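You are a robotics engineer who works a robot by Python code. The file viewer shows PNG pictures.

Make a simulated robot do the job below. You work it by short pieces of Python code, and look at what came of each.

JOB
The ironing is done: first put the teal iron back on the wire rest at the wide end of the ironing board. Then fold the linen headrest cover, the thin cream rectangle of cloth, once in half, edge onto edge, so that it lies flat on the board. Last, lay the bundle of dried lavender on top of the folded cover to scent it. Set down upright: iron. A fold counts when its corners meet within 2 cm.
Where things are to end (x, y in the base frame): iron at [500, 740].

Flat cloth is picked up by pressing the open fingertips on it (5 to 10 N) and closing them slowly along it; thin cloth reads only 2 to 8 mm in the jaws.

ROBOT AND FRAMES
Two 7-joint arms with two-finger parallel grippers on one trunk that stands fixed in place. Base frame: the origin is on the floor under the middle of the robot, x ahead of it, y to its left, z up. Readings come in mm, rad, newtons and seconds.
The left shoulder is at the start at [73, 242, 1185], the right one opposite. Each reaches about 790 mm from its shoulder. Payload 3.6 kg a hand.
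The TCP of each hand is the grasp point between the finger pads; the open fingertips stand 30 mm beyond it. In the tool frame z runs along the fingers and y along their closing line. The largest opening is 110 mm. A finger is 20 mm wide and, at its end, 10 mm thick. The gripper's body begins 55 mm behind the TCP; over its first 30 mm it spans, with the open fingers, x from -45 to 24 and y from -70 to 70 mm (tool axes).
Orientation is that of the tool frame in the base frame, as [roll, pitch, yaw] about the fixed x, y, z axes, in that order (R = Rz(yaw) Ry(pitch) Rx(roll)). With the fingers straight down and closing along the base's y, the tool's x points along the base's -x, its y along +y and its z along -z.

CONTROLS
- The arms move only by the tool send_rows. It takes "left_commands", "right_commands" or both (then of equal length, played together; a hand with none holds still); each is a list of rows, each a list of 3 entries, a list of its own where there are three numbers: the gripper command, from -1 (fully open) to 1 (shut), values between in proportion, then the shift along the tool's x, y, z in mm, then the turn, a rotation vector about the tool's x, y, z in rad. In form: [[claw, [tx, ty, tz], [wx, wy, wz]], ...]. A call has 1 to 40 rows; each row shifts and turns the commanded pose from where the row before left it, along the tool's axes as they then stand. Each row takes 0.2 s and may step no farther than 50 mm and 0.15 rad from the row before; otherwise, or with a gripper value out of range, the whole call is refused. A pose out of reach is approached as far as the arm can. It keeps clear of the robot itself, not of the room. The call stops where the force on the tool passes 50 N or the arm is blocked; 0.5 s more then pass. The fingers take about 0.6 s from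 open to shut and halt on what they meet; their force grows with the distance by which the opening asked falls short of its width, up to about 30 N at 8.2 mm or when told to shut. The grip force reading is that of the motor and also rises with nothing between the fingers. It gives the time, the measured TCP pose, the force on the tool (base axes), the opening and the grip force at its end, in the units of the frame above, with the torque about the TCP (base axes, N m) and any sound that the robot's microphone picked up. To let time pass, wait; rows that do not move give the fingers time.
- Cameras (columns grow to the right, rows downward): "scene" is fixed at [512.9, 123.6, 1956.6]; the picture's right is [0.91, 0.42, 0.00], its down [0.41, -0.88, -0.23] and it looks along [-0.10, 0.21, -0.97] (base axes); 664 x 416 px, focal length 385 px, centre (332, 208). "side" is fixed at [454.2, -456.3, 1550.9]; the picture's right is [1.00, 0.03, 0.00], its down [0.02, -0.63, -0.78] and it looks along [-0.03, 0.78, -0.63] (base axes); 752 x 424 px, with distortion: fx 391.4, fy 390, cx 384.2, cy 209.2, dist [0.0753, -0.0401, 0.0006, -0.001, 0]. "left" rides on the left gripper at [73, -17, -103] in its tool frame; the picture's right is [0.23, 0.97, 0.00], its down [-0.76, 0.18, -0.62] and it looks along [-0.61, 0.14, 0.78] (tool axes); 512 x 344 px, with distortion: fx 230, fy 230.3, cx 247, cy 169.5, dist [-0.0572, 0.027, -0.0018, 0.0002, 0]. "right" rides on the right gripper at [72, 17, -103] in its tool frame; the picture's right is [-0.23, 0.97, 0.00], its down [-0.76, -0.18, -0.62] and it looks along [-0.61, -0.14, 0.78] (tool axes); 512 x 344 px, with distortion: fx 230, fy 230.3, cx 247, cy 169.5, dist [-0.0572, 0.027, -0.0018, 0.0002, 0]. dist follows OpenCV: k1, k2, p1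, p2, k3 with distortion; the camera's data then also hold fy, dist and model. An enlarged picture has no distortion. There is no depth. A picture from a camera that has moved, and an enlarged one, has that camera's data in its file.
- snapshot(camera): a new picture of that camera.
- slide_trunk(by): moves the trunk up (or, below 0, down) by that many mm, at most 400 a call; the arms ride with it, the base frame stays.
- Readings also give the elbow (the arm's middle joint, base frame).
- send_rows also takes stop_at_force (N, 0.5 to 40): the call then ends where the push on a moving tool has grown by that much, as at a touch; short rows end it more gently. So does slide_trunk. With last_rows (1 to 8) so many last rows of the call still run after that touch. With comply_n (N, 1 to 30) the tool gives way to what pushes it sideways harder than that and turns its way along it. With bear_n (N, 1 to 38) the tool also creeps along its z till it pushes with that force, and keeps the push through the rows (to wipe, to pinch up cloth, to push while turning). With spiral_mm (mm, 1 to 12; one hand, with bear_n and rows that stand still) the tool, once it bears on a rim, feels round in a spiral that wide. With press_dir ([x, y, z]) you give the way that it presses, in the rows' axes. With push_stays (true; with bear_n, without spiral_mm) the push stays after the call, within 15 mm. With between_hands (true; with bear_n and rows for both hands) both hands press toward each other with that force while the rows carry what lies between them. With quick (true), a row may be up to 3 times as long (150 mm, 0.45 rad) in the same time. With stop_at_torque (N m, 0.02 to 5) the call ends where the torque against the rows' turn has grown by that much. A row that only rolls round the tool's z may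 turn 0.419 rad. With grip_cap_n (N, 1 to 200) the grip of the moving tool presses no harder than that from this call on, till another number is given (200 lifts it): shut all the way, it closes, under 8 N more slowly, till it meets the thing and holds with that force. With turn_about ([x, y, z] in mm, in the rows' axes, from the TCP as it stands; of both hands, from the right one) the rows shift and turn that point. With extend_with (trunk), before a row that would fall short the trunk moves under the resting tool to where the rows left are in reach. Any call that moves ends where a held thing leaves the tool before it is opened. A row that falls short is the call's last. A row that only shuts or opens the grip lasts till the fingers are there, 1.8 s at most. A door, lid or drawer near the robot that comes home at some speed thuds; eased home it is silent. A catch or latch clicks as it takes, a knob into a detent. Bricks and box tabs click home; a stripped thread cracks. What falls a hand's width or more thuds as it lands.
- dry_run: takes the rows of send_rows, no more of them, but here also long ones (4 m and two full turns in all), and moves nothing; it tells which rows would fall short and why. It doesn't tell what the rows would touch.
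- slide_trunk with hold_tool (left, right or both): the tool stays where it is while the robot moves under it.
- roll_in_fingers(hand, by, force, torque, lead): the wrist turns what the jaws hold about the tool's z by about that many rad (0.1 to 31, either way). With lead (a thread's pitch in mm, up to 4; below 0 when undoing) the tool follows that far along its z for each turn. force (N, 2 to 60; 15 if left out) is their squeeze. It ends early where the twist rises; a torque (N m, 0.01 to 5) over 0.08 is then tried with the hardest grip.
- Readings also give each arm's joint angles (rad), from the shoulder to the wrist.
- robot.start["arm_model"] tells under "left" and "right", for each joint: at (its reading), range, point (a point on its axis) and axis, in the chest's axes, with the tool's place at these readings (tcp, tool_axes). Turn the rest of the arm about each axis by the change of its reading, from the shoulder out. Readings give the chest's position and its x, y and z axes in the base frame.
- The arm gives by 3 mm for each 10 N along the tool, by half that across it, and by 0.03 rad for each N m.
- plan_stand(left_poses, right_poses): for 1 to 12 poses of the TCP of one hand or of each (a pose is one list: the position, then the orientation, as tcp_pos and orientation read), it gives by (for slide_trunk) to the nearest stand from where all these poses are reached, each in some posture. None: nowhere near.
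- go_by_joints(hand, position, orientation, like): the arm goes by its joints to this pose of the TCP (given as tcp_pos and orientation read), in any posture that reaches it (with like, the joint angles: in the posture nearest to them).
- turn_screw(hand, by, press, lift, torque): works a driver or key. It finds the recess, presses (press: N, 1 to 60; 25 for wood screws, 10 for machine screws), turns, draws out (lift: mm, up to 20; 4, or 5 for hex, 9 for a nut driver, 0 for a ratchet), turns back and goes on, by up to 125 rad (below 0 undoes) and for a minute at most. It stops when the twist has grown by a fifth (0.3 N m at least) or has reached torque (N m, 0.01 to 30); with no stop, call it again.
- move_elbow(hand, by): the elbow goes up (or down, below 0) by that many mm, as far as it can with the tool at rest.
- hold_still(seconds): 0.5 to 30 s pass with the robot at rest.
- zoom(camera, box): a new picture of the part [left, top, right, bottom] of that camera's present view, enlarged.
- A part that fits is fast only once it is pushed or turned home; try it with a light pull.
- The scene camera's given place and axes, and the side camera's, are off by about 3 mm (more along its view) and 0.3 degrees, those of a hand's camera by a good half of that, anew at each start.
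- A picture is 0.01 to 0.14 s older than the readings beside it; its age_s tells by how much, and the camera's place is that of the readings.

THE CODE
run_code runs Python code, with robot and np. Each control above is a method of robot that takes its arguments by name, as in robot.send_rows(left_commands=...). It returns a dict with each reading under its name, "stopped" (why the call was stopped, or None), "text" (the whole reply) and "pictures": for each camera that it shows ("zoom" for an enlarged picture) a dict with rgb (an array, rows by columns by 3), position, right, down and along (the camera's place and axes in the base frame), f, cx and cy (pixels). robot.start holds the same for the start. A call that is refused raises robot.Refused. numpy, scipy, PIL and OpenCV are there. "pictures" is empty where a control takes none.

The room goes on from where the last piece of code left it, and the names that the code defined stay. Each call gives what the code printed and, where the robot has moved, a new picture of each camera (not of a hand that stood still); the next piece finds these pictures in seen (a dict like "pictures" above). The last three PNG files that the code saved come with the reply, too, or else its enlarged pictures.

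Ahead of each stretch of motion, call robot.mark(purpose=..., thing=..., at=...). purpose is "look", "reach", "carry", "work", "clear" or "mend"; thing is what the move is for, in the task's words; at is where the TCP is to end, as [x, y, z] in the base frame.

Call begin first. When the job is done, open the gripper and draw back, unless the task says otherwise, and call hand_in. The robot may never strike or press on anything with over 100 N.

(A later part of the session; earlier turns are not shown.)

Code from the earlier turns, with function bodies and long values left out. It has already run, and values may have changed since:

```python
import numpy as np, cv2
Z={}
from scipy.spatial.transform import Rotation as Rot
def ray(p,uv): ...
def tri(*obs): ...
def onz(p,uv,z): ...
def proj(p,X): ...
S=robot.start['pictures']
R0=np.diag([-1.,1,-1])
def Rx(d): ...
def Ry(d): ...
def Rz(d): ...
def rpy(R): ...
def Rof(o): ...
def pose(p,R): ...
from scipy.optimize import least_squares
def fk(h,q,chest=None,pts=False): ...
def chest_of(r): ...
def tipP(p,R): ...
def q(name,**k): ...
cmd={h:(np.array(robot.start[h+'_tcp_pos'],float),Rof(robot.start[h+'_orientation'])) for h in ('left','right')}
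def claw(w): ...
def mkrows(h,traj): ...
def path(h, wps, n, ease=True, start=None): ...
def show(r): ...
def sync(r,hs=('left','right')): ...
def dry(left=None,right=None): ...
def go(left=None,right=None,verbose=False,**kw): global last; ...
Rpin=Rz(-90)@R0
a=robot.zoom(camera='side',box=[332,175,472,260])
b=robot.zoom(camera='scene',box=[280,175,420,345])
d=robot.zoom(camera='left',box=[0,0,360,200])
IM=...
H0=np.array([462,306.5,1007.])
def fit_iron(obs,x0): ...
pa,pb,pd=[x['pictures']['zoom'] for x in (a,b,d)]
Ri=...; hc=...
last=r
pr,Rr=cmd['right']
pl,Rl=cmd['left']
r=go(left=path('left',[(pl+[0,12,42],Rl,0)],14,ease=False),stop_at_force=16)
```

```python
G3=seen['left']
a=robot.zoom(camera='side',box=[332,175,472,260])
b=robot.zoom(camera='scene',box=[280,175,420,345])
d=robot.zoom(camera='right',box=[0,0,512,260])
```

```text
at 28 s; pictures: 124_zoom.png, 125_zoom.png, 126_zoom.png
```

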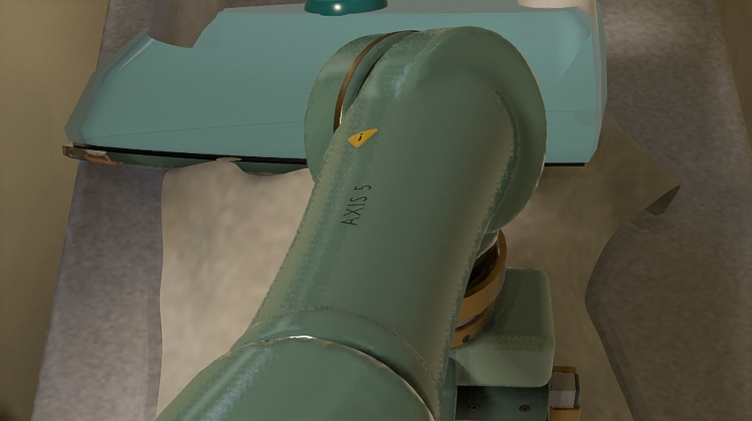

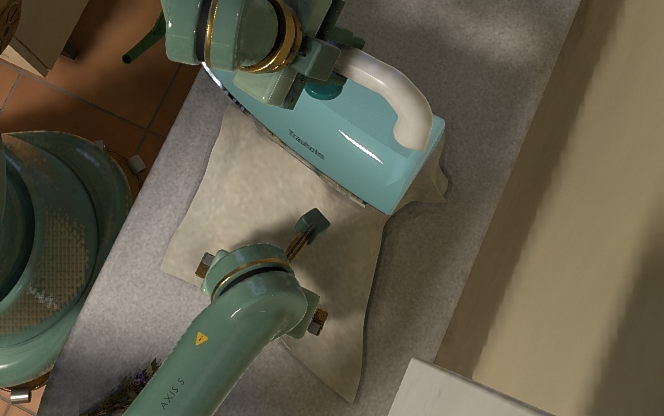

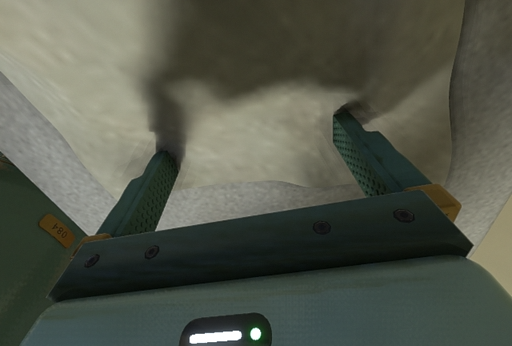

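```python
Rrel=Rl.T@Ri if False else Rof([2.718,0.448,2.902]).T@Ri
hrel=np.array([3.1,-1.,12.])
# lavender place
pz=robot.zoom(camera='right',box=[0,0,512,344]) if False else None
print('lavender head',tri((Z['d_lav'],(488,152)),(S['right'],(228,70))),'tail',tri((Z['d_lav'],(212,360)),(S['right'],(146,39))))
def iron_from_hand(p,R): return p+R@hrel, R@Rrel
def hand_for_iron(hc,Rir): 
    R=Rir@Rrel.T; return hc-R@hrel,R
sync(last)
pl,Rl=cmd['left'];hc_now,Ri_now=iron_from_hand(pl,Rl)
print(hc_now,np.degrees(Rot.from_matrix(Ri_now).as_euler('xyz')))
pA,RA=hand_for_iron(np.array([462,340,1043.]),Ri_now)
pB,RB=hand_for_iron(np.array([462,320,1028.]),Rx(-5))
TL=path('left',[(pA,RA,0)],4)
TL+=path('left',[(pB,RB,0)],10,start=TL[-1])
pr,Rr=cmd['right']
Rpin2=Rx(30)@Rpin
tip2=np.array([489,116,881+5+16.])
TR=[(pr,Rr,110)]*3+path('right',[(pr+[0,0,14],Rpin,110),(tipP(tip2,Rpin2),Rpin2,110)],9)
TR+=[TR[-1]]*2
print(pB,RB[:,2])
dry(left=TL,right=TR)
```

```text
lavender head (array([439.7,  12.4, 855. ]), array([2.8, 2.8])) tail (array([354.9, -91.8, 887.9]), array([2.2, 2.2]))
[ 461.6  358.8 1056.1] [-21.1  -6.3  -5.5]
[ 460.6  313.4 1038.5] [ 0.4  0.6 -0.7]
every row is in reach
at 28 s; pictures: scene, side
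```

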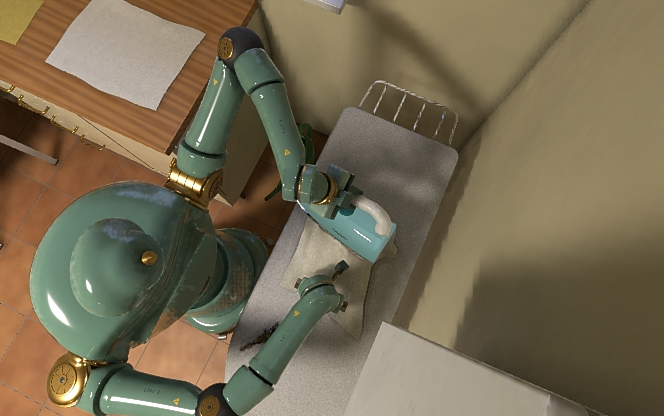

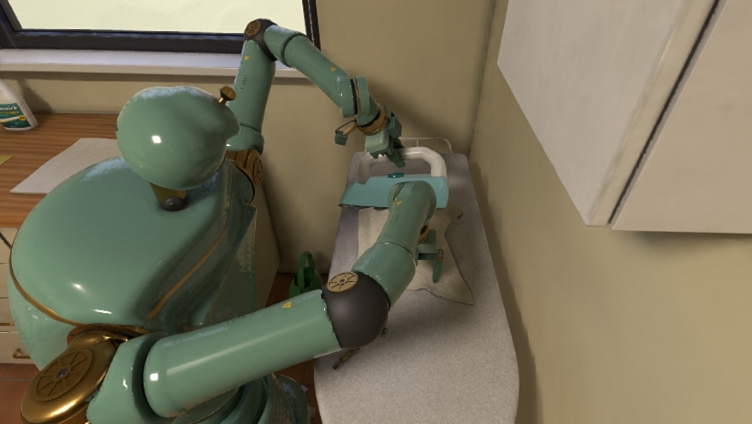

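```python
robot.mark(purpose='mend',thing='teal iron (stand it flat again to slide it off the cloth)',at=[461.,303.,1016.])
r=go(left=TL,right=TR)
```

```text
stopped: None t 31.5
left [460.8, 314.8, 1039.6] [2.467, 0.294, 2.92] F [-0.4, 0.0, -12.1] T [-0.17, -0.06, -0.04] open 29.4 grip 29.7 elbow [237.7, 412.5, 1312.4] q [-0.166, 2.501, 0.599, 2.292, 2.117, -1.733, 1.649]
right [488.9, 98.8, 918.1] [3.137, -0.509, 1.578] F [0.4, -0.5, -0.6] T [0.0, 0.01, 0.01] open 110.0 grip 0.1 elbow [418.7, -277.8, 1087.8] q [1.831, 0.206, -1.581, 1.646, -1.836, 1.244, -0.501]
chest [89.7, 1.3, 1089.1] [[0.9682, -0.0002, -0.2503], [0.0, 1.0, -0.0007], [0.2503, 0.0007, 0.9682]] [-201.0, 562.0]
at 32 s; pictures: scene, right, left, side
```

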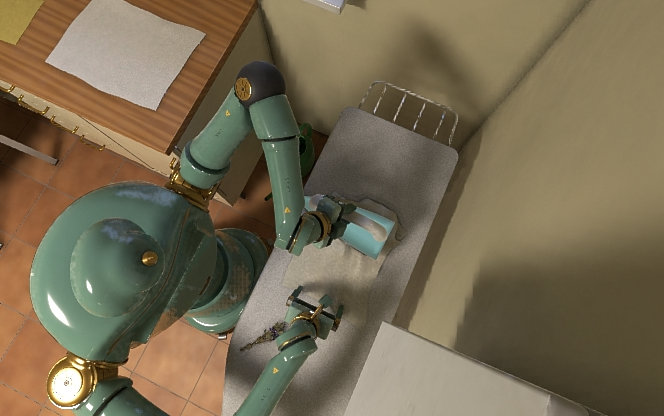

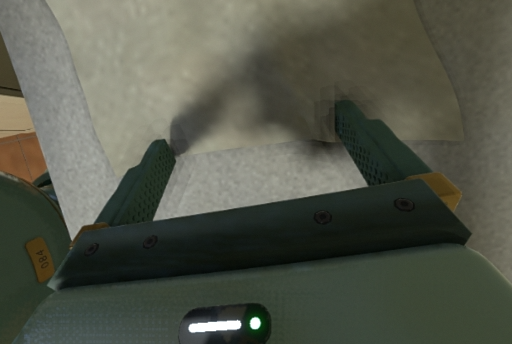

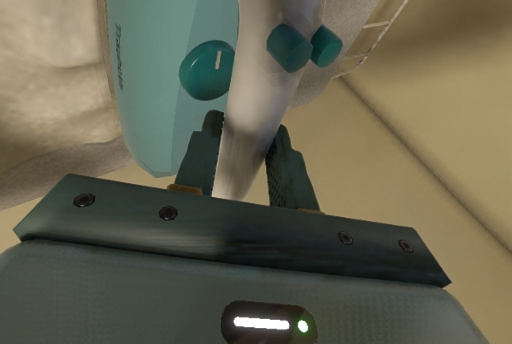

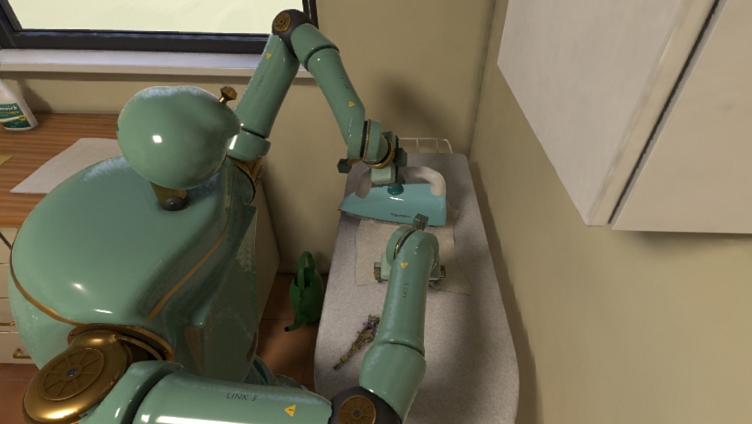

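```python
a=robot.zoom(camera='side',box=[325,165,485,260])
b=robot.zoom(camera='scene',box=[280,175,420,345])
d=robot.zoom(camera='left',box=[0,0,360,200])
```

```text
at 32 s; pictures: 131_zoom.png, 132_zoom.png, 133_zoom.png
```

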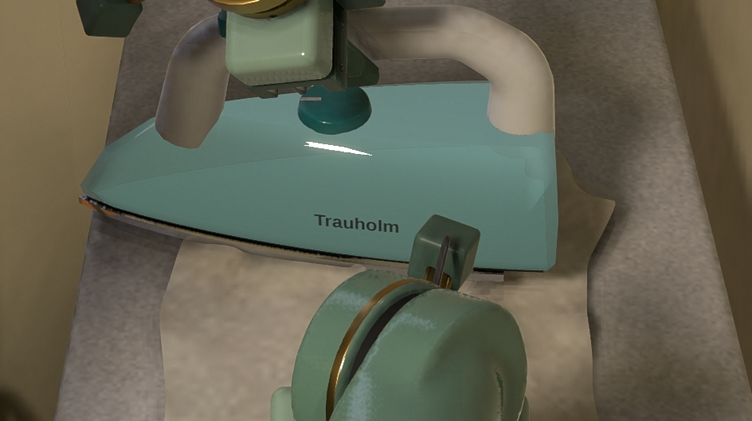

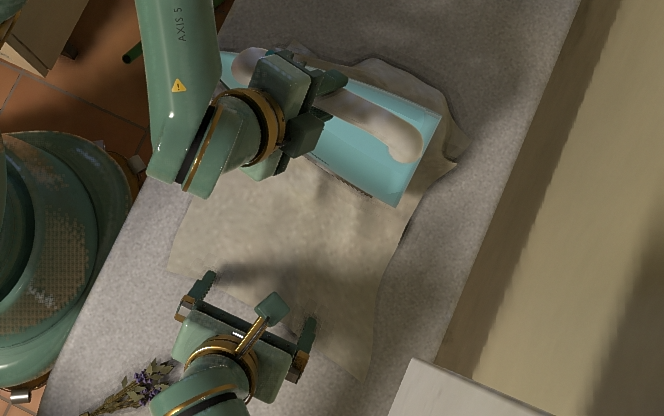

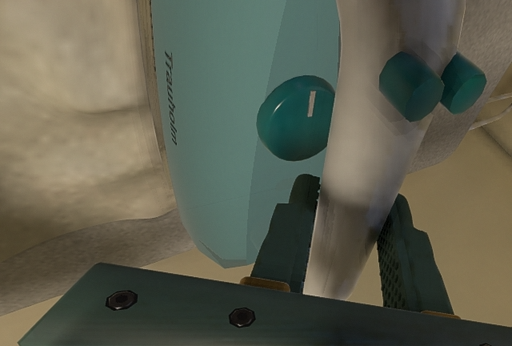

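```python
pa,pb,pd=[x['pictures']['zoom'] for x in (a,b,d)]
hc,Ri=fit_iron([(pd,'T',(166,53)),(pd,'m',(174,145)),(pd,'dial',(304,114)),(pd,'b1',(424,98)),(pd,'b2',(468,88)),(pa,'nose',(80,199)),(pa,'heel',(551,270)),(pa,'T',(315,220)),(pa,'m',(398,228)),(pb,'heel',(396,207))],np.r_[462,320,1028,0,0,0])
pl,Rl=np.array(last['left_tcp_pos']),Rof(last['left_orientation'])
print('handle in tool',Rl.T@(hc-pl))
for k in ('nose','heel'): print(k,hc+Ri@(np.array(IM[k])-H0))
print('far heel',hc+Ri@(np.array([578,355,883])-H0))
print('cloth near edge',[onz(seen['right'],uv,883) for uv in [(115,175),(190,153),(260,143),(330,140),(463,141)]])
print('cloth corners scene',[onz(pb,uv,883) for uv in [(167,270),(362,381)]])
```

```text
handle [ 465.   326.  1022.2] rot deg [ 2.2 -1.7 -0.6] res [1.1 1.  4.8 2.5 2.1 2.7 1.8 1.7 1.5 1.2]
handle in tool [ 3.4 -1.5 20.8]
nose [302.5 341.2 898.9]
heel [578.4 270.4 908.9]
far heel [585.2 378.  903.7]
cloth near edge [array([379.9, 100.6, 883. ]), array([443.4, 106. , 883. ]), array([494.1, 103.5, 883. ]), array([540.6,  96.7, 883. ]), array([623.2,  80.3, 883. ])]
cloth corners scene [array([374. , 101.8, 883. ]), array([619.7,  83.8, 883. ])]
at 32 s; pictures: none, as the robot has not moved
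```

```python
sync(last)
pl,Rl=cmd['left']
r=go(left=path('left',[(pl+[0,0,-10],Rx(-1.5)@Ry(1.2)@Rl,0),(pl+[0,0,-26],Rx(-1.5)@Ry(1.2)@Rl,0)],8,ease=False),stop_at_force=11)
```

```text
stopped: stopped in row 8 (left hand): the force on the tool changed by as much as was asked; the commanded pose now lies on the row's line, as far along as the tool got t 33.6
left [462.4, 315.5, 1021.5] [2.49, 0.272, 2.924] F [0.4, 0.2, -11.2] T [-0.07, -0.06, -0.03] open 29.4 grip 30.2 elbow [254.1, 437.2, 1276.1] q [-0.3, 2.396, 0.719, 2.292, 2.126, -1.883, 1.724]
right [488.7, 98.7, 918.1] [3.137, -0.509, 1.579] F [0.0, -0.1, -0.7] T [-0.01, 0.02, 0.02] open 110.0 grip 0.0 elbow [420.5, -276.2, 1089.6] q [1.834, 0.206, -1.58, 1.648, -1.836, 1.246, -0.499]
chest [90.5, 0.3, 1087.6] [[0.9678, -0.0001, -0.2516], [-0.0001, 1.0, -0.0006], [0.2516, 0.0006, 0.9678]] [-201.0, 562.0]
at 34 s; pictures: scene, left, side
```

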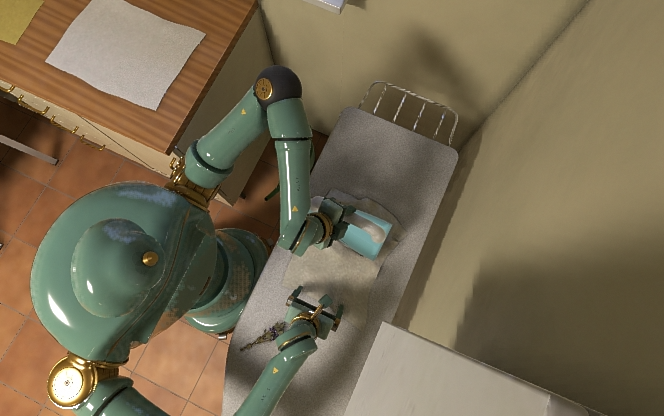

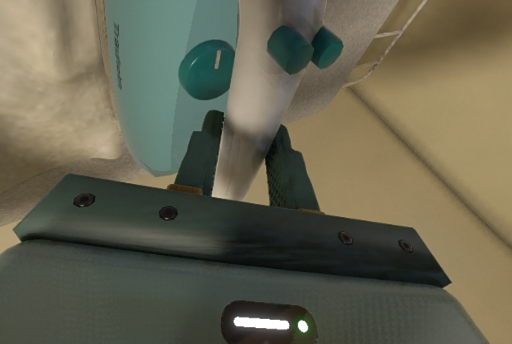

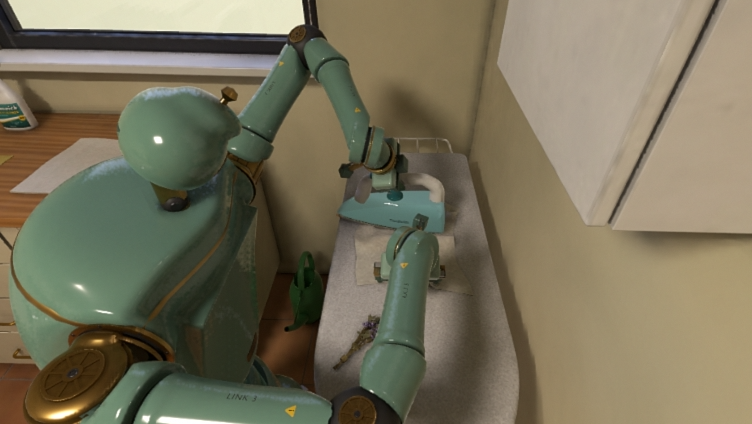

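```python
def boxpts(lo,hi,step=10):
    g=[np.linspace(l,h,max(2,int(np.ceil((h-l)/step))+1)) for l,h in zip(lo,hi)]
    P=np.stack(np.meshgrid(*g,indexing='ij'),-1).reshape(-1,3)
    m=np.any((np.isclose(P,lo))|(np.isclose(P,hi)),axis=1);return P[m]
def handpts(h,w):
    s=-1 if h=='left' else 1
    body=np.vstack([boxpts([-45,-70,-85],[24,70,-55]),boxpts([-45,-50,-125],[30,50,-85]),boxpts([62,s*17-20,-135],[100,s*17+20,-97])])
    a=np.linspace(0,2*np.pi,24,endpoint=False)
    wr=np.vstack([np.c_[48*np.cos(a),48*np.sin(a),np.full(24,z)] for z in np.arange(-235,-120,12)])
    fing=np.vstack([boxpts([-10,w/2,0],[10,w/2+10,30],5),boxpts([-10,-w/2-10,0],[10,-w/2,30],5),boxpts([-11,w/2,-55],[11,w/2+18,0]),boxpts([-11,-w/2-18,-55],[11,-w/2,0])])
    return np.vstack([body,wr]),fing
from scipy.spatial import cKDTree
def world(h,st,part=None):
    p,R,w=st;b,f=handpts(h,w);P=np.vstack([b,f]) if part is None else (b,f)[part]
    return p+P@R.T
def hh(l,r): return cKDTree(world('left',l)).query(world('right',r))[0].min()
def handle_d(P,yh=327):
    line=np.array([[x,yh+0.04*(465-x),z] for x,z in [(375,950),(378,970),(385,990),(395,1003)]+[(x,1007) for x in range(400,530,5)]+[(540,1000),(555,985),(562,965)]])
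    return cKDTree(line).query(P)[0].min()-15
pl,Rl=cmd['left']
Rpu=Rx(24)@Ry(-28)@R0
tipu=np.array([487,251,900.])
TL=[(pl+[0,0,-3],Rl,0),(pl+[0,0,-3],Rl,50),(pl+[0,0,-3],Rl,50)]
TL+=path('left',[(pl-32*Rl[:,2]+[0,0,2],Rl,50),(tipP([478,262,1012],Rx(30)@Ry(-25)@R0),Rx(30)@Ry(-25)@R0,10),(tipP([485,250,950],Rpu),Rpu,0),(tipP(tipu,Rpu),Rpu,0)],14,start=TL[-1])
sync(last,('right',))
Rpin3=Rx(38)@Rpin
tip3=np.array([489,136,881+6.2+5])
TR=path('right',[(tipP(tip3+[0,-8,4],Rpin3),Rpin3,110),(tipP(tip3,Rpin3),Rpin3,110)],6)
TR+=[TR[-1]]*(len(TL)-len(TR))
for l,r_ in zip(TL,TR): print(l[0],round(hh(l,r_)),round(handle_d(world('left',l,0))),round(handle_d(world('left',l,1))))
TP=path('left',[(tipP(tipu+[0,165,0],Rpu),Rpu,0)],12,ease=False,start=TL[-1])
print('at contact',handle_d(world('left',(tipP(tipu+[0,12,0],Rpu),Rpu,0),0)))
dry(left=TL+TP,right=TR+[TR[-1]]*12)
```

```text
[ 462.4  315.5 1018.5] 67 46 -12
[ 462.4  315.5 1018.5] 70 46 7
[ 462.4  315.5 1018.5] 73 46 7
[ 459.1  313.2 1026.7] 74 54 10
[ 455.1  308.9 1037.5] 68 65 8
[ 452.   302.  1046.6] 64 77 12
[ 452.4  290.9 1047.5] 57 83 12
[ 457.4  271.1 1044.3] 40 90 15
[ 463.7  252.2 1038.4] 22 92 30
[ 466.8  245.6 1028.8] 15 84 39
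[ 468.8  241.8 1009.5] 11 65 48
[470.2 239.6 987.4] 17 46 55
[471.2 239.2 968.9] 25 32 62
[472.  239.3 953.6] 30 27 68
[472.5 239.5 940.8] 35 25 74
[472.8 239.9 930.9] 37 27 77
[472.9 240.2 924.2] 33 29 80
at contact 17.803446625470677
every row is in reach
at 34 s; pictures: scene, side
```

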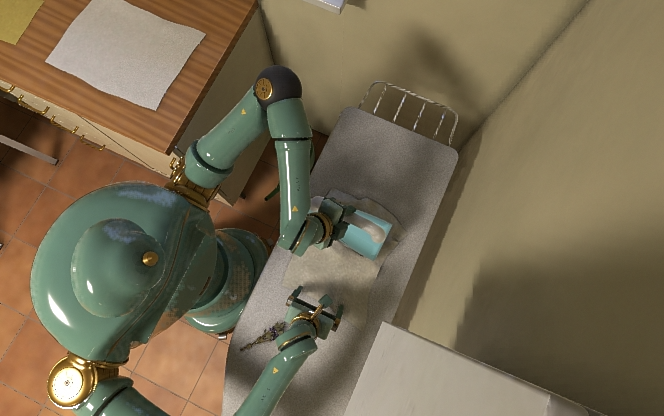

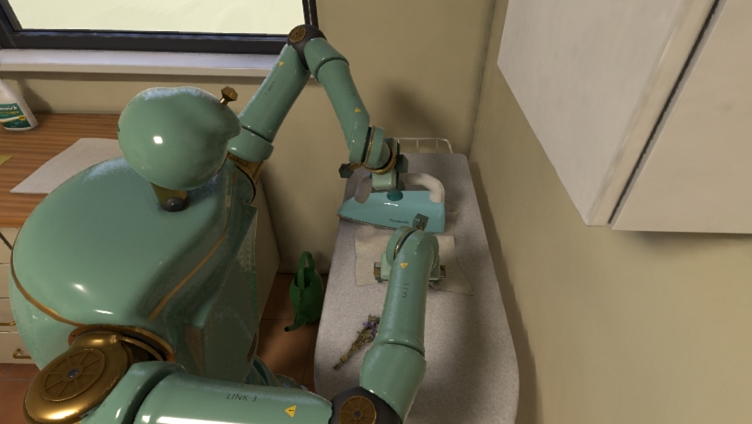

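```python
a=robot.zoom(camera='side',box=[325,165,485,260])
b=robot.zoom(camera='scene',box=[280,175,420,345])
TL=[(pl+[0,0,-3],Rl,0),(pl+[0,0,-3],Rl,50),(pl+[0,0,-3],Rl,50)]
tipu=np.array([485,254,900.])
TL+=path('left',[(pl-32*Rl[:,2]+[0,0,2],Rl,50),(tipP([474,276,1012],Rx(24)@Ry(-28)@R0),Rx(24)@Ry(-28)@R0,10),(tipP([478,261,955],Rpu),Rpu,0),(tipP(tipu,Rpu),Rpu,0)],14,start=TL[-1])
for l,r_ in zip(TL,TR): print(l[0],round(hh(l,r_)),round(handle_d(world('left',l,0))),round(handle_d(world('left',l,1))))
```

```text
[ 462.4  315.5 1018.5] 67 46 -12
[ 462.4  315.5 1018.5] 70 46 7
[ 462.4  315.5 1018.5] 73 46 7
[ 459.1  313.4 1026.7] 74 54 9
[ 455.3  309.4 1037.1] 68 64 7
[ 452.2  303.1 1046. ] 65 75 11
[ 452.   293.5 1047.6] 60 81 12
[ 456.3  277.  1042.9] 50 82 9
[ 460.2  264.3 1035. ] 41 74 22
[ 461.6  258.2 1020.7] 31 64 30
[ 462.6  253.9 1000.9] 26 47 39
[463.7 250.6 981.5] 28 32 47
[465.3 248.  965.6] 35 23 56
[467.  245.9 951.4] 38 20 63
[468.6 244.5 939.6] 40 21 70
[470.  243.7 930.4] 40 24 74
[470.9 243.2 924.2] 35 26 77
at 34 s; pictures: 138_zoom.png, 139_zoom.png
```

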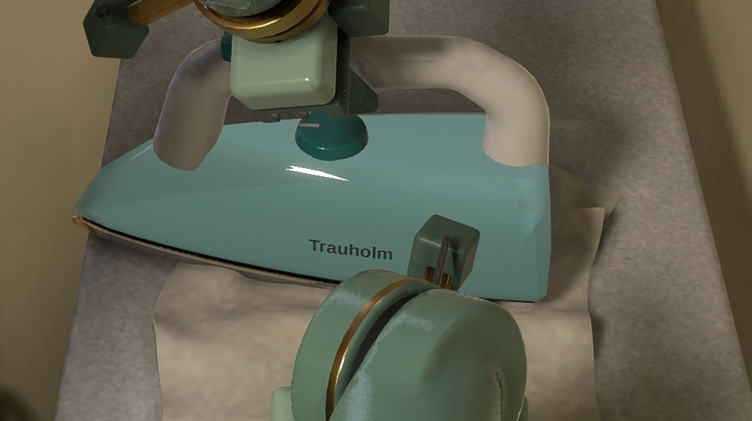

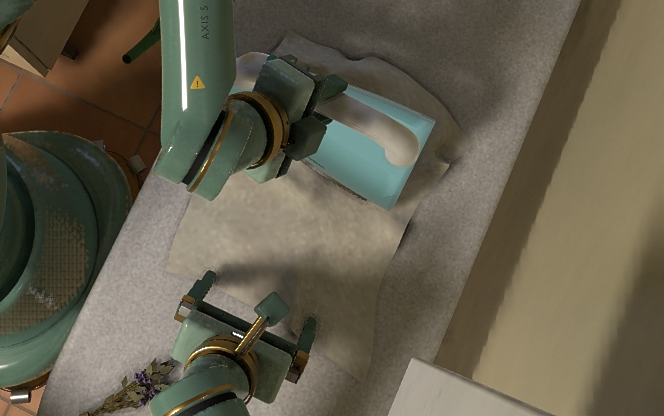

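```python
pa,pb=[x['pictures']['zoom'] for x in (a,b)]
hc,Ri=fit_iron([(pa,'nose',(73,218)),(pa,'heel',(543,301)),(pa,'T',(309,245)),(pa,'m',(392,254)),(pb,'heel',(390,210)),(pa,'dial',(331,128))],np.r_[462,320,1007,0,0,0])
print('flank',hc+Ri@(np.array([485,252,900])-H0), onz(pa,(392,254),920.7),onz(pa,(543,301),892.5),onz(pb,(390,210),892.5))
if abs((hc+Ri@(np.array([485,252,900])-H0))[1]-273)<4:
    robot.mark(purpose='mend',thing='teal iron (push it off the pinned cloth, low on its flank)',at=[float(x) for x in TL[-1][0]])
    r=go(left=TL,right=TR)
```

```text
handle [ 464.1  329.  1004.8] rot deg [-1.  -0.8 -1.4] res [0.3 0.8 1.  0.4 0.6 1.3]
flank [487.1 272.1 899.1] [489.4 270.3 920.7] [575.2 265.3 892.5] [574.  265.8 892.5]
stopped: None t 38.2
left [470.8, 243.6, 925.2] [2.678, 0.45, 2.936] F [-0.4, -0.8, 0.4] T [-0.03, 0.01, -0.04] open 0.2 grip 23.2 elbow [327.2, 428.5, 1207.8] q [-0.735, 2.423, 0.909, 2.375, 1.738, -1.789, 2.089]
right [488.1, 116.9, 915.1] [-3.141, -0.66, 1.567] F [-0.6, 0.3, 0.2] T [0.01, -0.02, 0.02] open 110.0 grip 0.0 elbow [419.1, -283.6, 1061.4] q [1.738, 0.218, -1.527, 1.656, -1.854, 1.114, -0.466]
chest [91.2, -0.3, 1088.7] [[0.9684, -0.0001, -0.2495], [0.0, 1.0, -0.0002], [0.2495, 0.0002, 0.9684]] [-201.0, 562.0]
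at 38 s; pictures: scene, right, left, side
```

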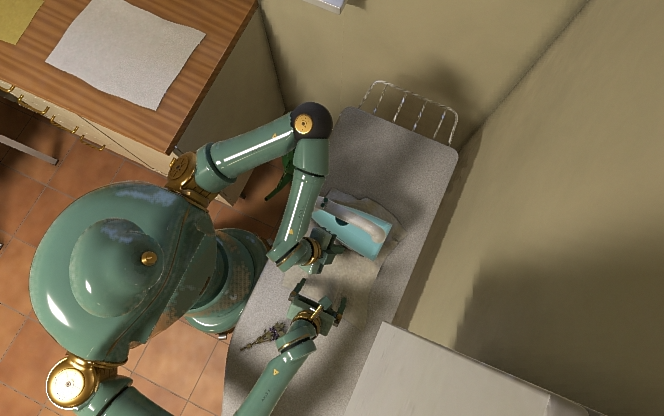

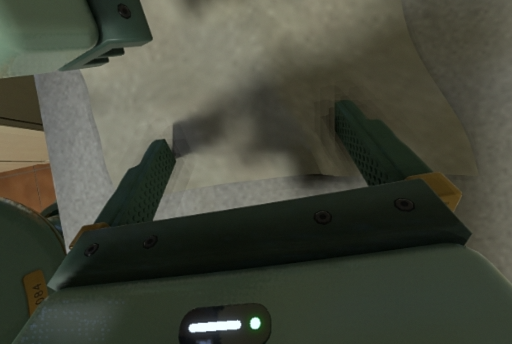

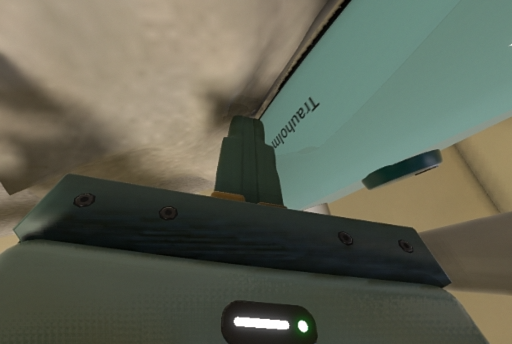

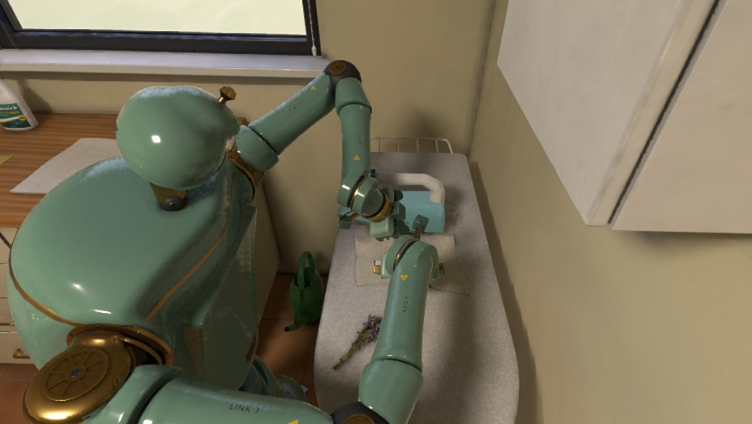

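```python
pr,Rr=cmd['right']
def down_in(R): return [float(x) for x in R.T@np.array([0,0,-1.])]
r=go(right=[(pr,Rr,110)]*7,bear_n=28,press_dir=down_in(Rr),push_stays=True)
pl,Rl=cmd['left']
robot.mark(purpose='mend',thing='teal iron (slide it off the pinned cloth)',at=[float(x) for x in pl+[0,60,0]])
r=go(left=path('left',[(pl+[0,60,0],Rl,0)],20,ease=False),stop_at_force=32)
```

```text
stopped: None t 39.8
left [468.3, 243.0, 925.9] [2.676, 0.45, 2.936] F [0.1, -0.7, -0.2] T [-0.02, 0.03, -0.03] open 0.2 grip 23.6 elbow [329.8, 428.8, 1206.5] q [-0.737, 2.423, 0.909, 2.375, 1.737, -1.789, 2.089]
right [488.7, 115.5, 910.1] [3.14, -0.679, 1.568] F [-0.4, -0.5, 26.6] T [0.26, 0.19, -0.02] open 110.0 grip 0.0 elbow [418.2, -282.6, 1052.5] q [1.714, 0.229, -1.525, 1.658, -1.855, 1.089, -0.469]
chest [88.3, -0.6, 1088.4] [[0.9689, 0.0001, -0.2476], [0.0, 1.0, 0.0004], [0.2476, -0.0004, 0.9689]] [-201.0, 562.0]
stopped: stopped in row 18 (left hand): the force on the tool changed by as much as was asked; the commanded pose now lies on the row's line, as far along as the tool got t 43.9
left [468.9, 278.4, 928.9] [2.713, 0.465, 2.939] F [1.0, -15.2, 0.3] T [-0.4, -0.07, -0.1] open 0.2 grip 22.7 elbow [293.0, 468.7, 1189.5] q [-0.724, 2.239, 0.885, 2.409, 1.644, -1.758, 1.951]
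right [487.3, 119.3, 910.0] [3.14, -0.696, 1.574] F [-0.3, 12.0, 28.2] T [0.69, 0.46, 0.04] open 109.9 grip 0.1 elbow [418.1, -283.0, 1053.1] q [1.7, 0.225, -1.522, 1.653, -1.854, 1.07, -0.476]
chest [88.2, 0.7, 1090.9] [[0.9693, 0.0012, -0.2459], [-0.001, 1.0, 0.0007], [0.2459, -0.0004, 0.9693]] [-204.0, 559.0]
at 44 s; pictures: scene, right, left, side
```

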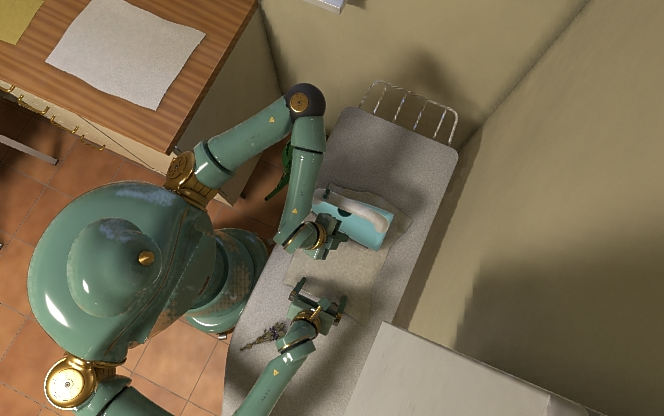

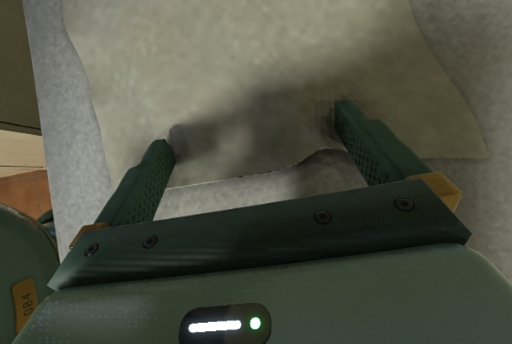

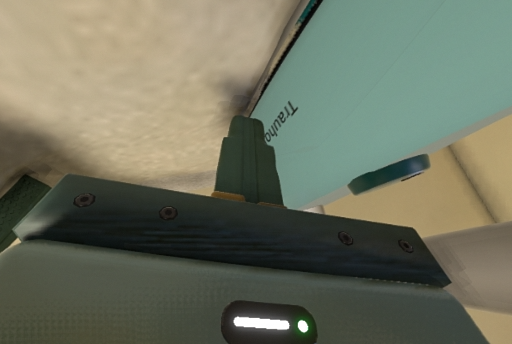

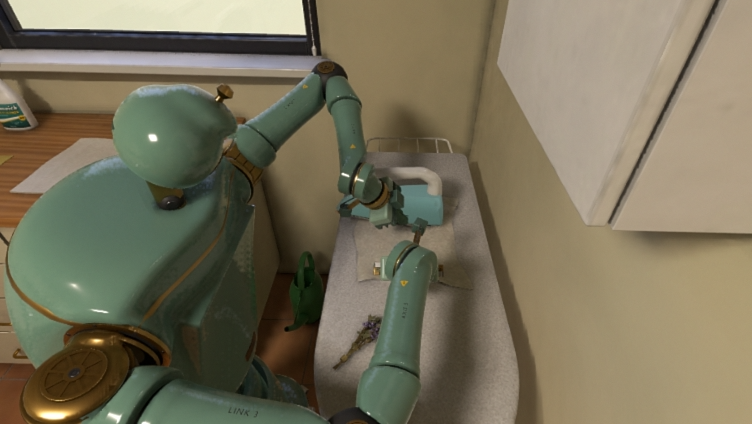

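```python
a=robot.zoom(camera='side',box=[325,165,485,300])
b=robot.zoom(camera='scene',box=[280,165,430,345])
d=robot.zoom(camera='left',box=[190,0,400,150])
```

```text
at 44 s; pictures: 145_zoom.png, 146_zoom.png, 147_zoom.png
```

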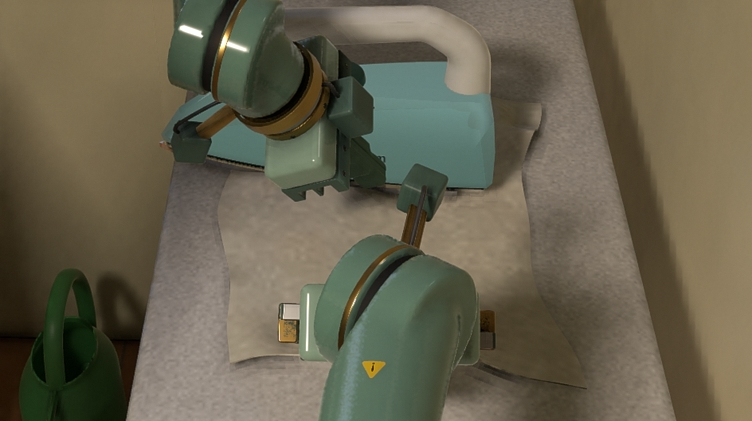

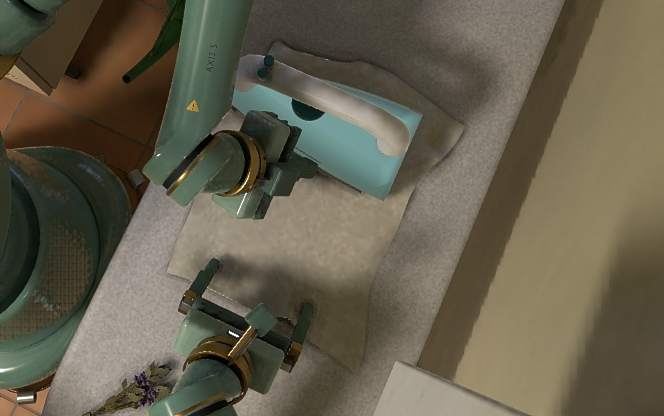

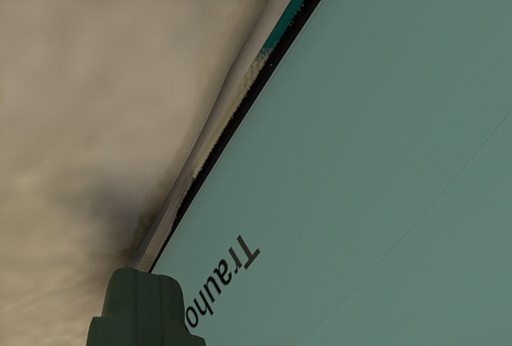

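```python
pa,pb=[x['pictures']['zoom'] for x in (a,b)]
hc,Ri=fit_iron([(pa,'nose',(160,143)),(pa,'heel',(488,189)),(pb,'heel',(383,199)),(pb,'b1',(262,72)),(pb,'b2',(269,60))],np.r_[462,350,1007,0,0,0])
for uv in [(277,41),(320,58),(362,62),(410,86),(464,125),(417,178),(167,271),(357,372)]:
    X=onz(pb,uv,885);print(uv,X,'in iron start frame',H0+Ri.T@(X-hc))
print('start', [onz(Z['s_iron'],uv,885) for uv in [(250,76),(300,92),(370,105),(420,133),(480,175),(539,206),(510,265),(470,310)]])
```

```text
handle [ 459.   352.8 1002.9] rot deg [-0.7 -1.1  1. ] res [0.1 0.3 0.5 0.7 0.8]
(277, 41) [373.2 423.2 885. ] in iron start frame [375.1 379.8 891.7]
(320, 58) [431.4 425.4 885. ] in iron start frame [433.4 381.1 890.6]
(362, 62) [481.3 442.6 885. ] in iron start frame [483.5 397.4 889.8]
(410, 86) [547.9 438.9 885. ] in iron start frame [550.  392.6 888.4]
(464, 125) [627.3 420.9 885. ] in iron start frame [629.1 373.3 886.6]
(417, 178) [600.  336.2 885. ] in iron start frame [600.3 289.  886.1]
(167, 271) [373.3 110.4 885. ] in iron start frame [369.9  67.1 888. ]
(357, 372) [623.5  98.9 885. ] in iron start frame [619.8  51.4 882.8]
start [array([372. , 392.1, 885. ]), array([415.6, 396.9, 885. ]), array([473. , 410.9, 885. ]), array([520.1, 406.2, 885. ]), array([578.6, 394.1, 885. ]), array([632.2, 390.3, 885. ]), array([629. , 335.7, 885. ]), array([613.6, 288.9, 885. ])]
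at 44 s; pictures: none, as the robot has not moved
```

```python
pb0=dict(Z['s_iron']);
import glob
def zoomcam(base,box,W,H):
    # same rule as the given zooms
    l,t,r_,b_=box;s=min(W/(r_-l),H/(b_-t));p=dict(base);p['f']=base['f']*s
    p['cx']=W/2+(base['cx']-(l+r_)/2)*s;p['cy']=H/2+(base['cy']-(t+b_)/2)*s;return p
p139=zoomcam(S['scene'],[280,175,420,345],664,416)
print({k:p139[k] for k in ('f','cx','cy')}, {k:pb[k] for k in ('f','cx','cy')},{k:zoomcam(S['scene'],[280,165,430,345],664,416)[k] for k in ('f','cx','cy')})
hc0=np.array([464.1,329,1004.8]);Ri0=Rot.from_euler('xyz',[-1,-.8,-1.4],degrees=True).as_matrix()
for uv in [(289,31),(340,54),(378,57),(430,86),(462,145),(167,271),(362,381),(390,210)]:
    X=onz(p139,uv,885);print(uv,X,'in iron start frame',H0+Ri0.T@(X-hc0))
print(H0+Ri.T@(onz(pb,(383,199),885)-hc))
```

```text
{'f': 941.6282352941178, 'cx': 287.9529411764706, 'cy': 80.75294117647059} {'f': 889.3, 'cx': 278.8, 'cy': 99.4} {'f': 889.3155555555555, 'cx': 278.84444444444443, 'cy': 99.3777777777778}
(289, 31) [382.6 411.1 885. ] in iron start frame [376.9 388.6 889.8]
(340, 54) [449.  410.4 885. ] in iron start frame [443.2 389.6 888.9]
(378, 57) [491.1 425.7 885. ] in iron start frame [485.  405.9 888.6]
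(430, 86) [560.2 418.8 885. ] in iron start frame [554.2 400.8 887.5]
(462, 145) [620.5 369.8 885. ] in iron start frame [615.7 353.2 885.8]
(167, 271) [374.8 100.8 885. ] in iron start frame [376.7  78.3 884.4]
(362, 381) [619.6  83.9 885. ] in iron start frame [621.8  67.4 880.8]
(390, 210) [574.5 266.8 885. ] in iron start frame [572.2 249.1 884.6]
[572.1 248.8 886.2]
at 44 s; pictures: none, as the robot has not moved
```

```python
pr,Rr=cmd['right']
r=go(right=[(pr,Rr,110)]*4,bear_n=35,press_dir=down_in(Rr),push_stays=True)
sync(r)
pl,Rl=cmd['left']
robot.mark(purpose='mend',thing='teal iron (slide it off the pinned cloth)',at=[float(x) for x in pl+[0,45,0]])
r=go(left=path('left',[(pl+[0,45,-1.5],Rl,0)],30,ease=False),stop_at_force=28)
```

```text
stopped: None t 44.9
left [467.4, 278.9, 927.2] [2.694, 0.454, 2.937] F [1.4, -13.9, 0.3] T [-0.33, -0.04, -0.1] open 0.2 grip 23.2 elbow [297.3, 465.2, 1190.9] q [-0.723, 2.262, 0.874, 2.4, 1.66, -1.77, 1.963]
right [487.2, 119.2, 909.9] [3.14, -0.701, 1.575] F [-0.5, 10.4, 34.8] T [0.75, 0.5, -0.01] open 109.9 grip 0.0 elbow [416.4, -283.7, 1048.1] q [1.695, 0.225, -1.52, 1.649, -1.852, 1.066, -0.482]
chest [87.7, 0.2, 1091.0] [[0.9694, 0.0002, -0.2453], [0.0, 1.0, 0.0008], [0.2453, -0.0008, 0.9694]] [-204.0, 559.0]
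stopped: stopped in row 14 (left hand): the force on the tool changed by as much as was asked; the commanded pose now lies on the row's line, as far along as the tool got t 48.3
left [468.0, 285.1, 930.6] [2.743, 0.473, 2.936] F [2.3, -21.9, -0.4] T [-0.57, 0.01, -0.21] open 0.2 grip 23.2 elbow [279.7, 483.0, 1184.1] q [-0.705, 2.187, 0.873, 2.416, 1.618, -1.716, 1.887]
right [486.6, 120.1, 909.9] [3.14, -0.708, 1.569] F [-0.3, 17.4, 34.3] T [0.94, 0.53, -0.19] open 109.9 grip 0.0 elbow [414.2, -279.9, 1048.4] q [1.693, 0.225, -1.52, 1.655, -1.859, 1.059, -0.468]
chest [87.9, 0.4, 1090.9] [[0.9694, 0.0013, -0.2456], [-0.0011, 1.0, 0.001], [0.2456, -0.0007, 0.9694]] [-204.0, 559.0]
at 48 s; pictures: scene, left, side
```

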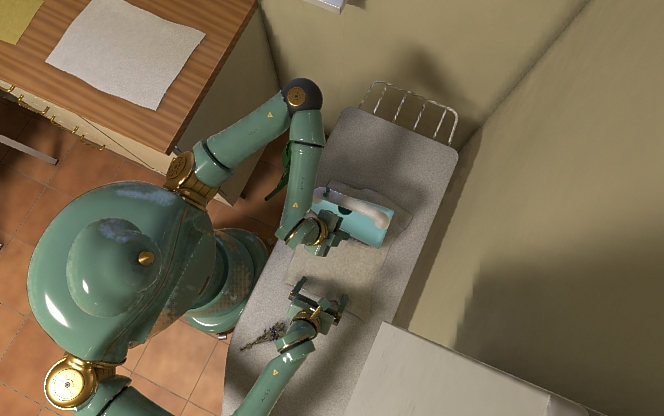

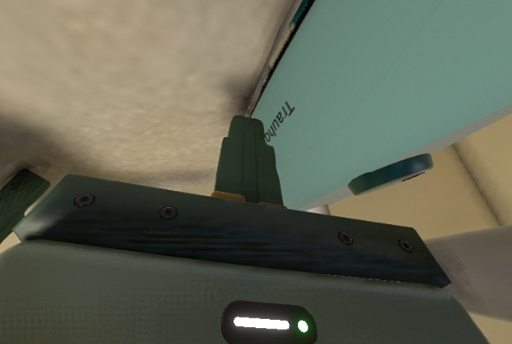

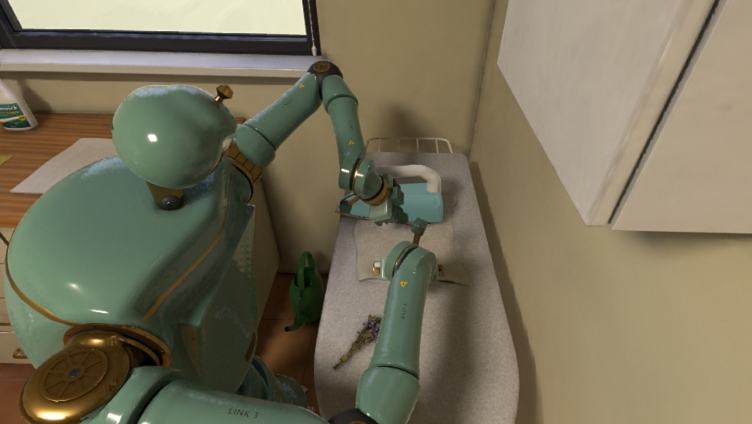

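```python
a=robot.zoom(camera='side',box=[325,165,485,300])
b=robot.zoom(camera='scene',box=[280,165,430,345])
```

```text
at 48 s; pictures: 151_zoom.png, 152_zoom.png
```

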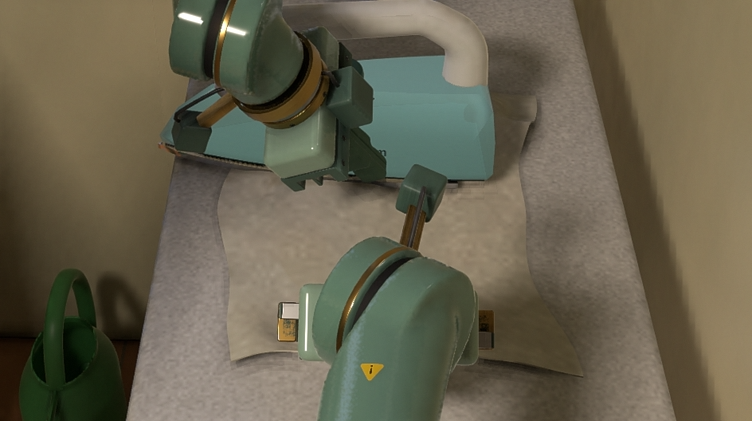

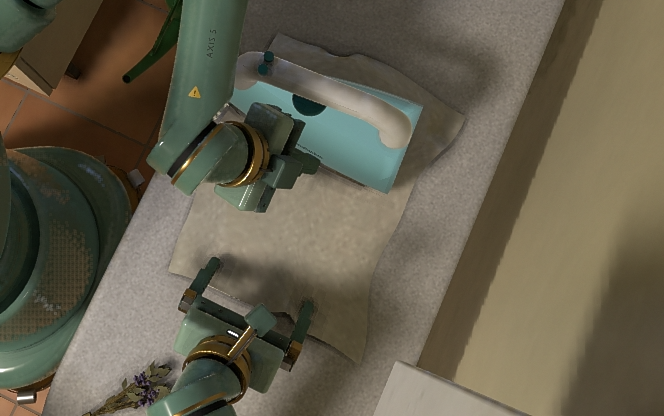

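```python
pa,pb=[x['pictures']['zoom'] for x in (a,b)]
hc,Ri=fit_iron([(pa,'nose',(158,145)),(pa,'heel',(489,180)),(pb,'heel',(387,193)),(pb,'b1',(263,68)),(pb,'b2',(270,56))],np.r_[462,350,1007,0,0,0])
for uv in [(277,33),(362,55),(464,117),(168,270),(359,363)]:
    X=onz(pb,uv,885);print(uv,X,'in iron start frame',H0+Ri.T@(X-hc))
a=robot.zoom(camera='side',box=[405,195,475,240])
b=robot.zoom(camera='scene',box=[320,172,420,262])
d=robot.zoom(camera='left',box=[220,0,360,130])
```

```text
handle [ 458.1  359.5 1003.8] rot deg [-2.5 -0.9  3.5] res [0.2 0.3 0.5 0.7 0.9]
(277, 33) [368.8 432.8 885. ] in iron start frame [375.4 390.2 893.2]
(362, 55) [477.7 450.9 885. ] in iron start frame [485.2 401.7 891.9]
(464, 117) [623.6 430.3 885. ] in iron start frame [629.5 372.3 888.2]
(168, 270) [373.9 112.  885. ] in iron start frame [360.9  69.9 879.4]
(359, 363) [621.6 109.1 885. ] in iron start frame [607.9  52.1 874.5]
at 48 s; pictures: 153_zoom.png, 154_zoom.png, 155_zoom.png
```

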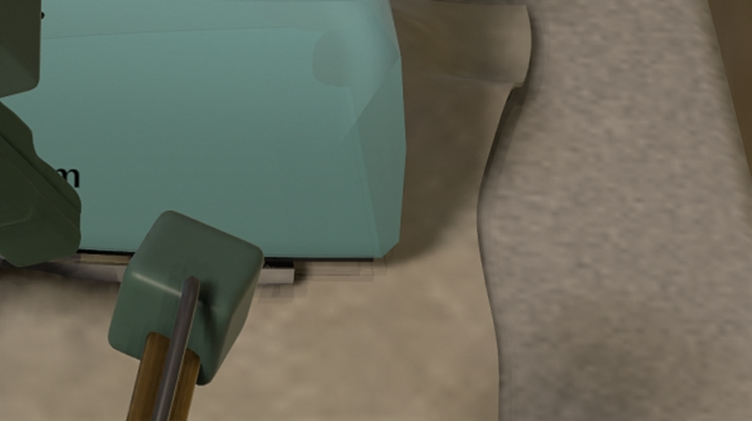

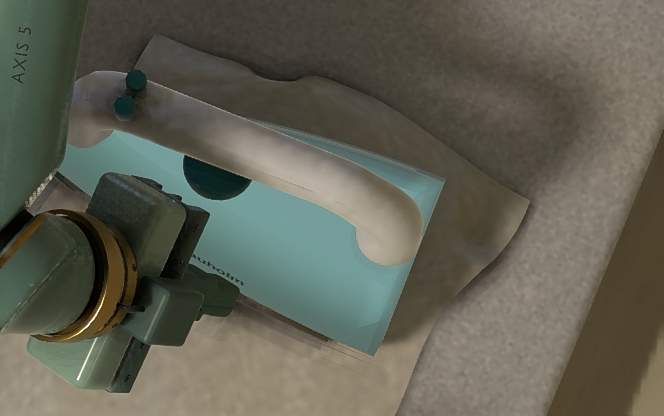

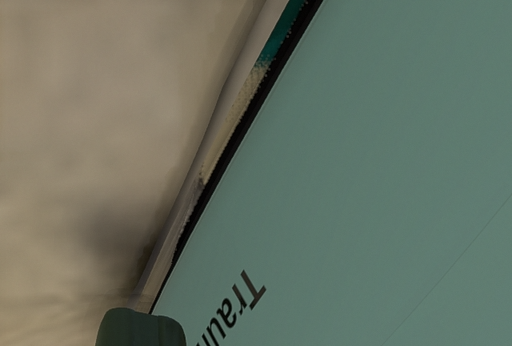

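```python
sync(last)
pl,Rl=cmd['left'];pr,Rr=cmd['right']
print('flank at 558',hc+Ri@(np.array([558,247,900])-H0),'tip',pl+30*Rl[:,2],'rtip',pr+30*Rr[:,2])
TL=path('left',[(pl+[2,-14,-1],Rl,0),(pl+[40,-13,-2],Rl,0),(pl+[76,-9,-3],Rl,0)],9)
TR=[(pr,Rr,110)]*1+path('right',[(pr+[0,-1,24],Rr,110),(pr+[40,14,26],Rr,60),(pr+[73,28,17],Rr,30)],8)
for l,r_ in zip(TL,TR): print(l[0],r_[0],round(hh(l,r_)))
dry(left=TL,right=TR)
robot.mark(purpose='mend',thing='teal iron (free its heel from the cloth)',at=[float(x) for x in TL[-1][0]])
r=go(left=TL,right=TR);sync(r)
```

```text
flank at 558 [559.5 301.5 901.1] tip [482.7 293.9 906. ] rtip [486.7 139.6 887.1]
[468.3 278.2 930.2] [486.6 120.1 909.9] 67
[469.9 271.1 929.6] [486.6 119.4 919.5] 59
[476.2 271.2 929.2] [486.6 119.1 932. ] 53
[490.6 271.5 928.9] [490.8 120.6 934.8] 51
[506.7 272.  928.6] [509.6 127.6 935.7] 44
[519.5 272.9 928.3] [528.9 135.  935.8] 41
[530.5 274.2 928. ] [542.9 140.8 933.3] 40
[538.9 275.3 927.7] [553.4 145.3 929.5] 41
[544.  276.1 927.6] [559.6 148.1 926.9] 41
every row is in reach
stopped: None t 50.6
left [545.8, 281.3, 924.0] [2.718, 0.461, 2.937] F [-1.4, -1.3, 1.0] T [-0.04, 0.04, 0.05] open 0.2 grip 22.8 elbow [315.0, 452.8, 1186.8] q [-0.801, 2.325, 0.92, 2.117, 1.606, -1.607, 1.717]
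right [559.5, 144.1, 912.8] [-3.138, -0.664, 1.572] F [-2.0, -1.0, 6.2] T [0.03, 0.14, 0.03] open 30.8 grip 1.6 elbow [420.8, -225.9, 1057.7] q [1.724, 0.042, -1.501, 1.215, -1.709, 1.168, -0.806]
chest [88.0, -0.1, 1089.8] [[0.9689, 0.0, -0.2475], [0.0001, 1.0, 0.0004], [0.2475, -0.0004, 0.9689]] [-204.0, 559.0]
at 51 s; pictures: scene, right, left, side
```

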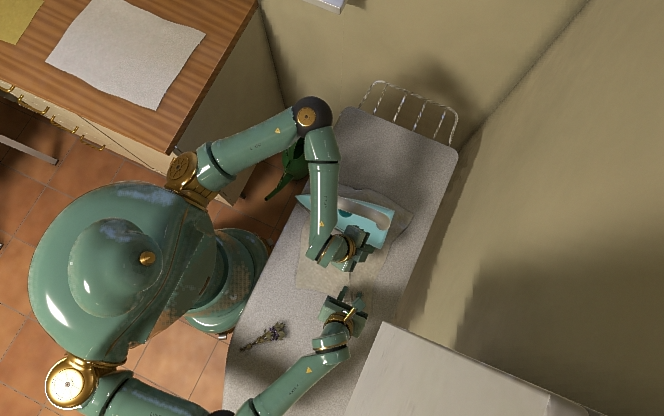

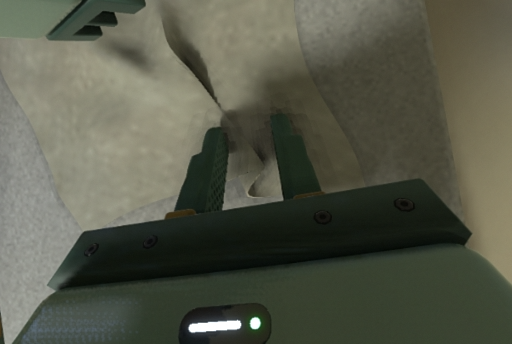

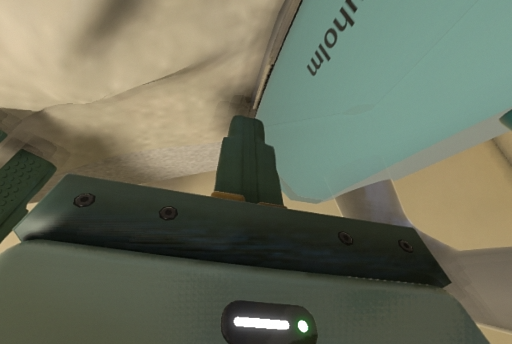

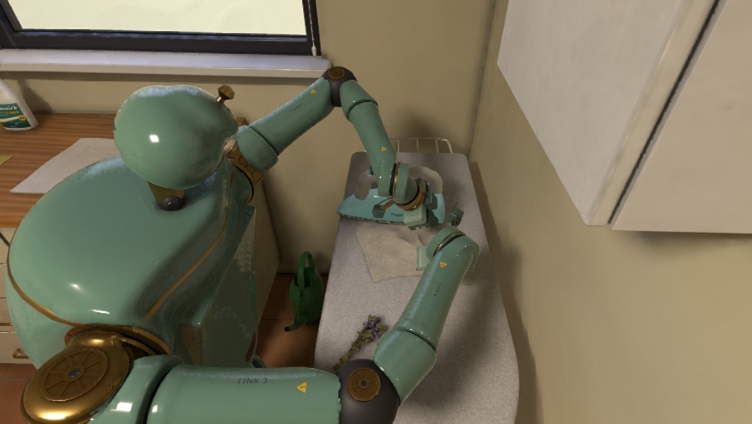

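```python
a=robot.zoom(camera='right',box=[100,0,400,220])
b=robot.zoom(camera='scene',box=[280,165,430,345])
d=robot.zoom(camera='side',box=[330,190,480,290])
```

```text
at 51 s; pictures: 159_zoom.png, 160_zoom.png, 161_zoom.png
```

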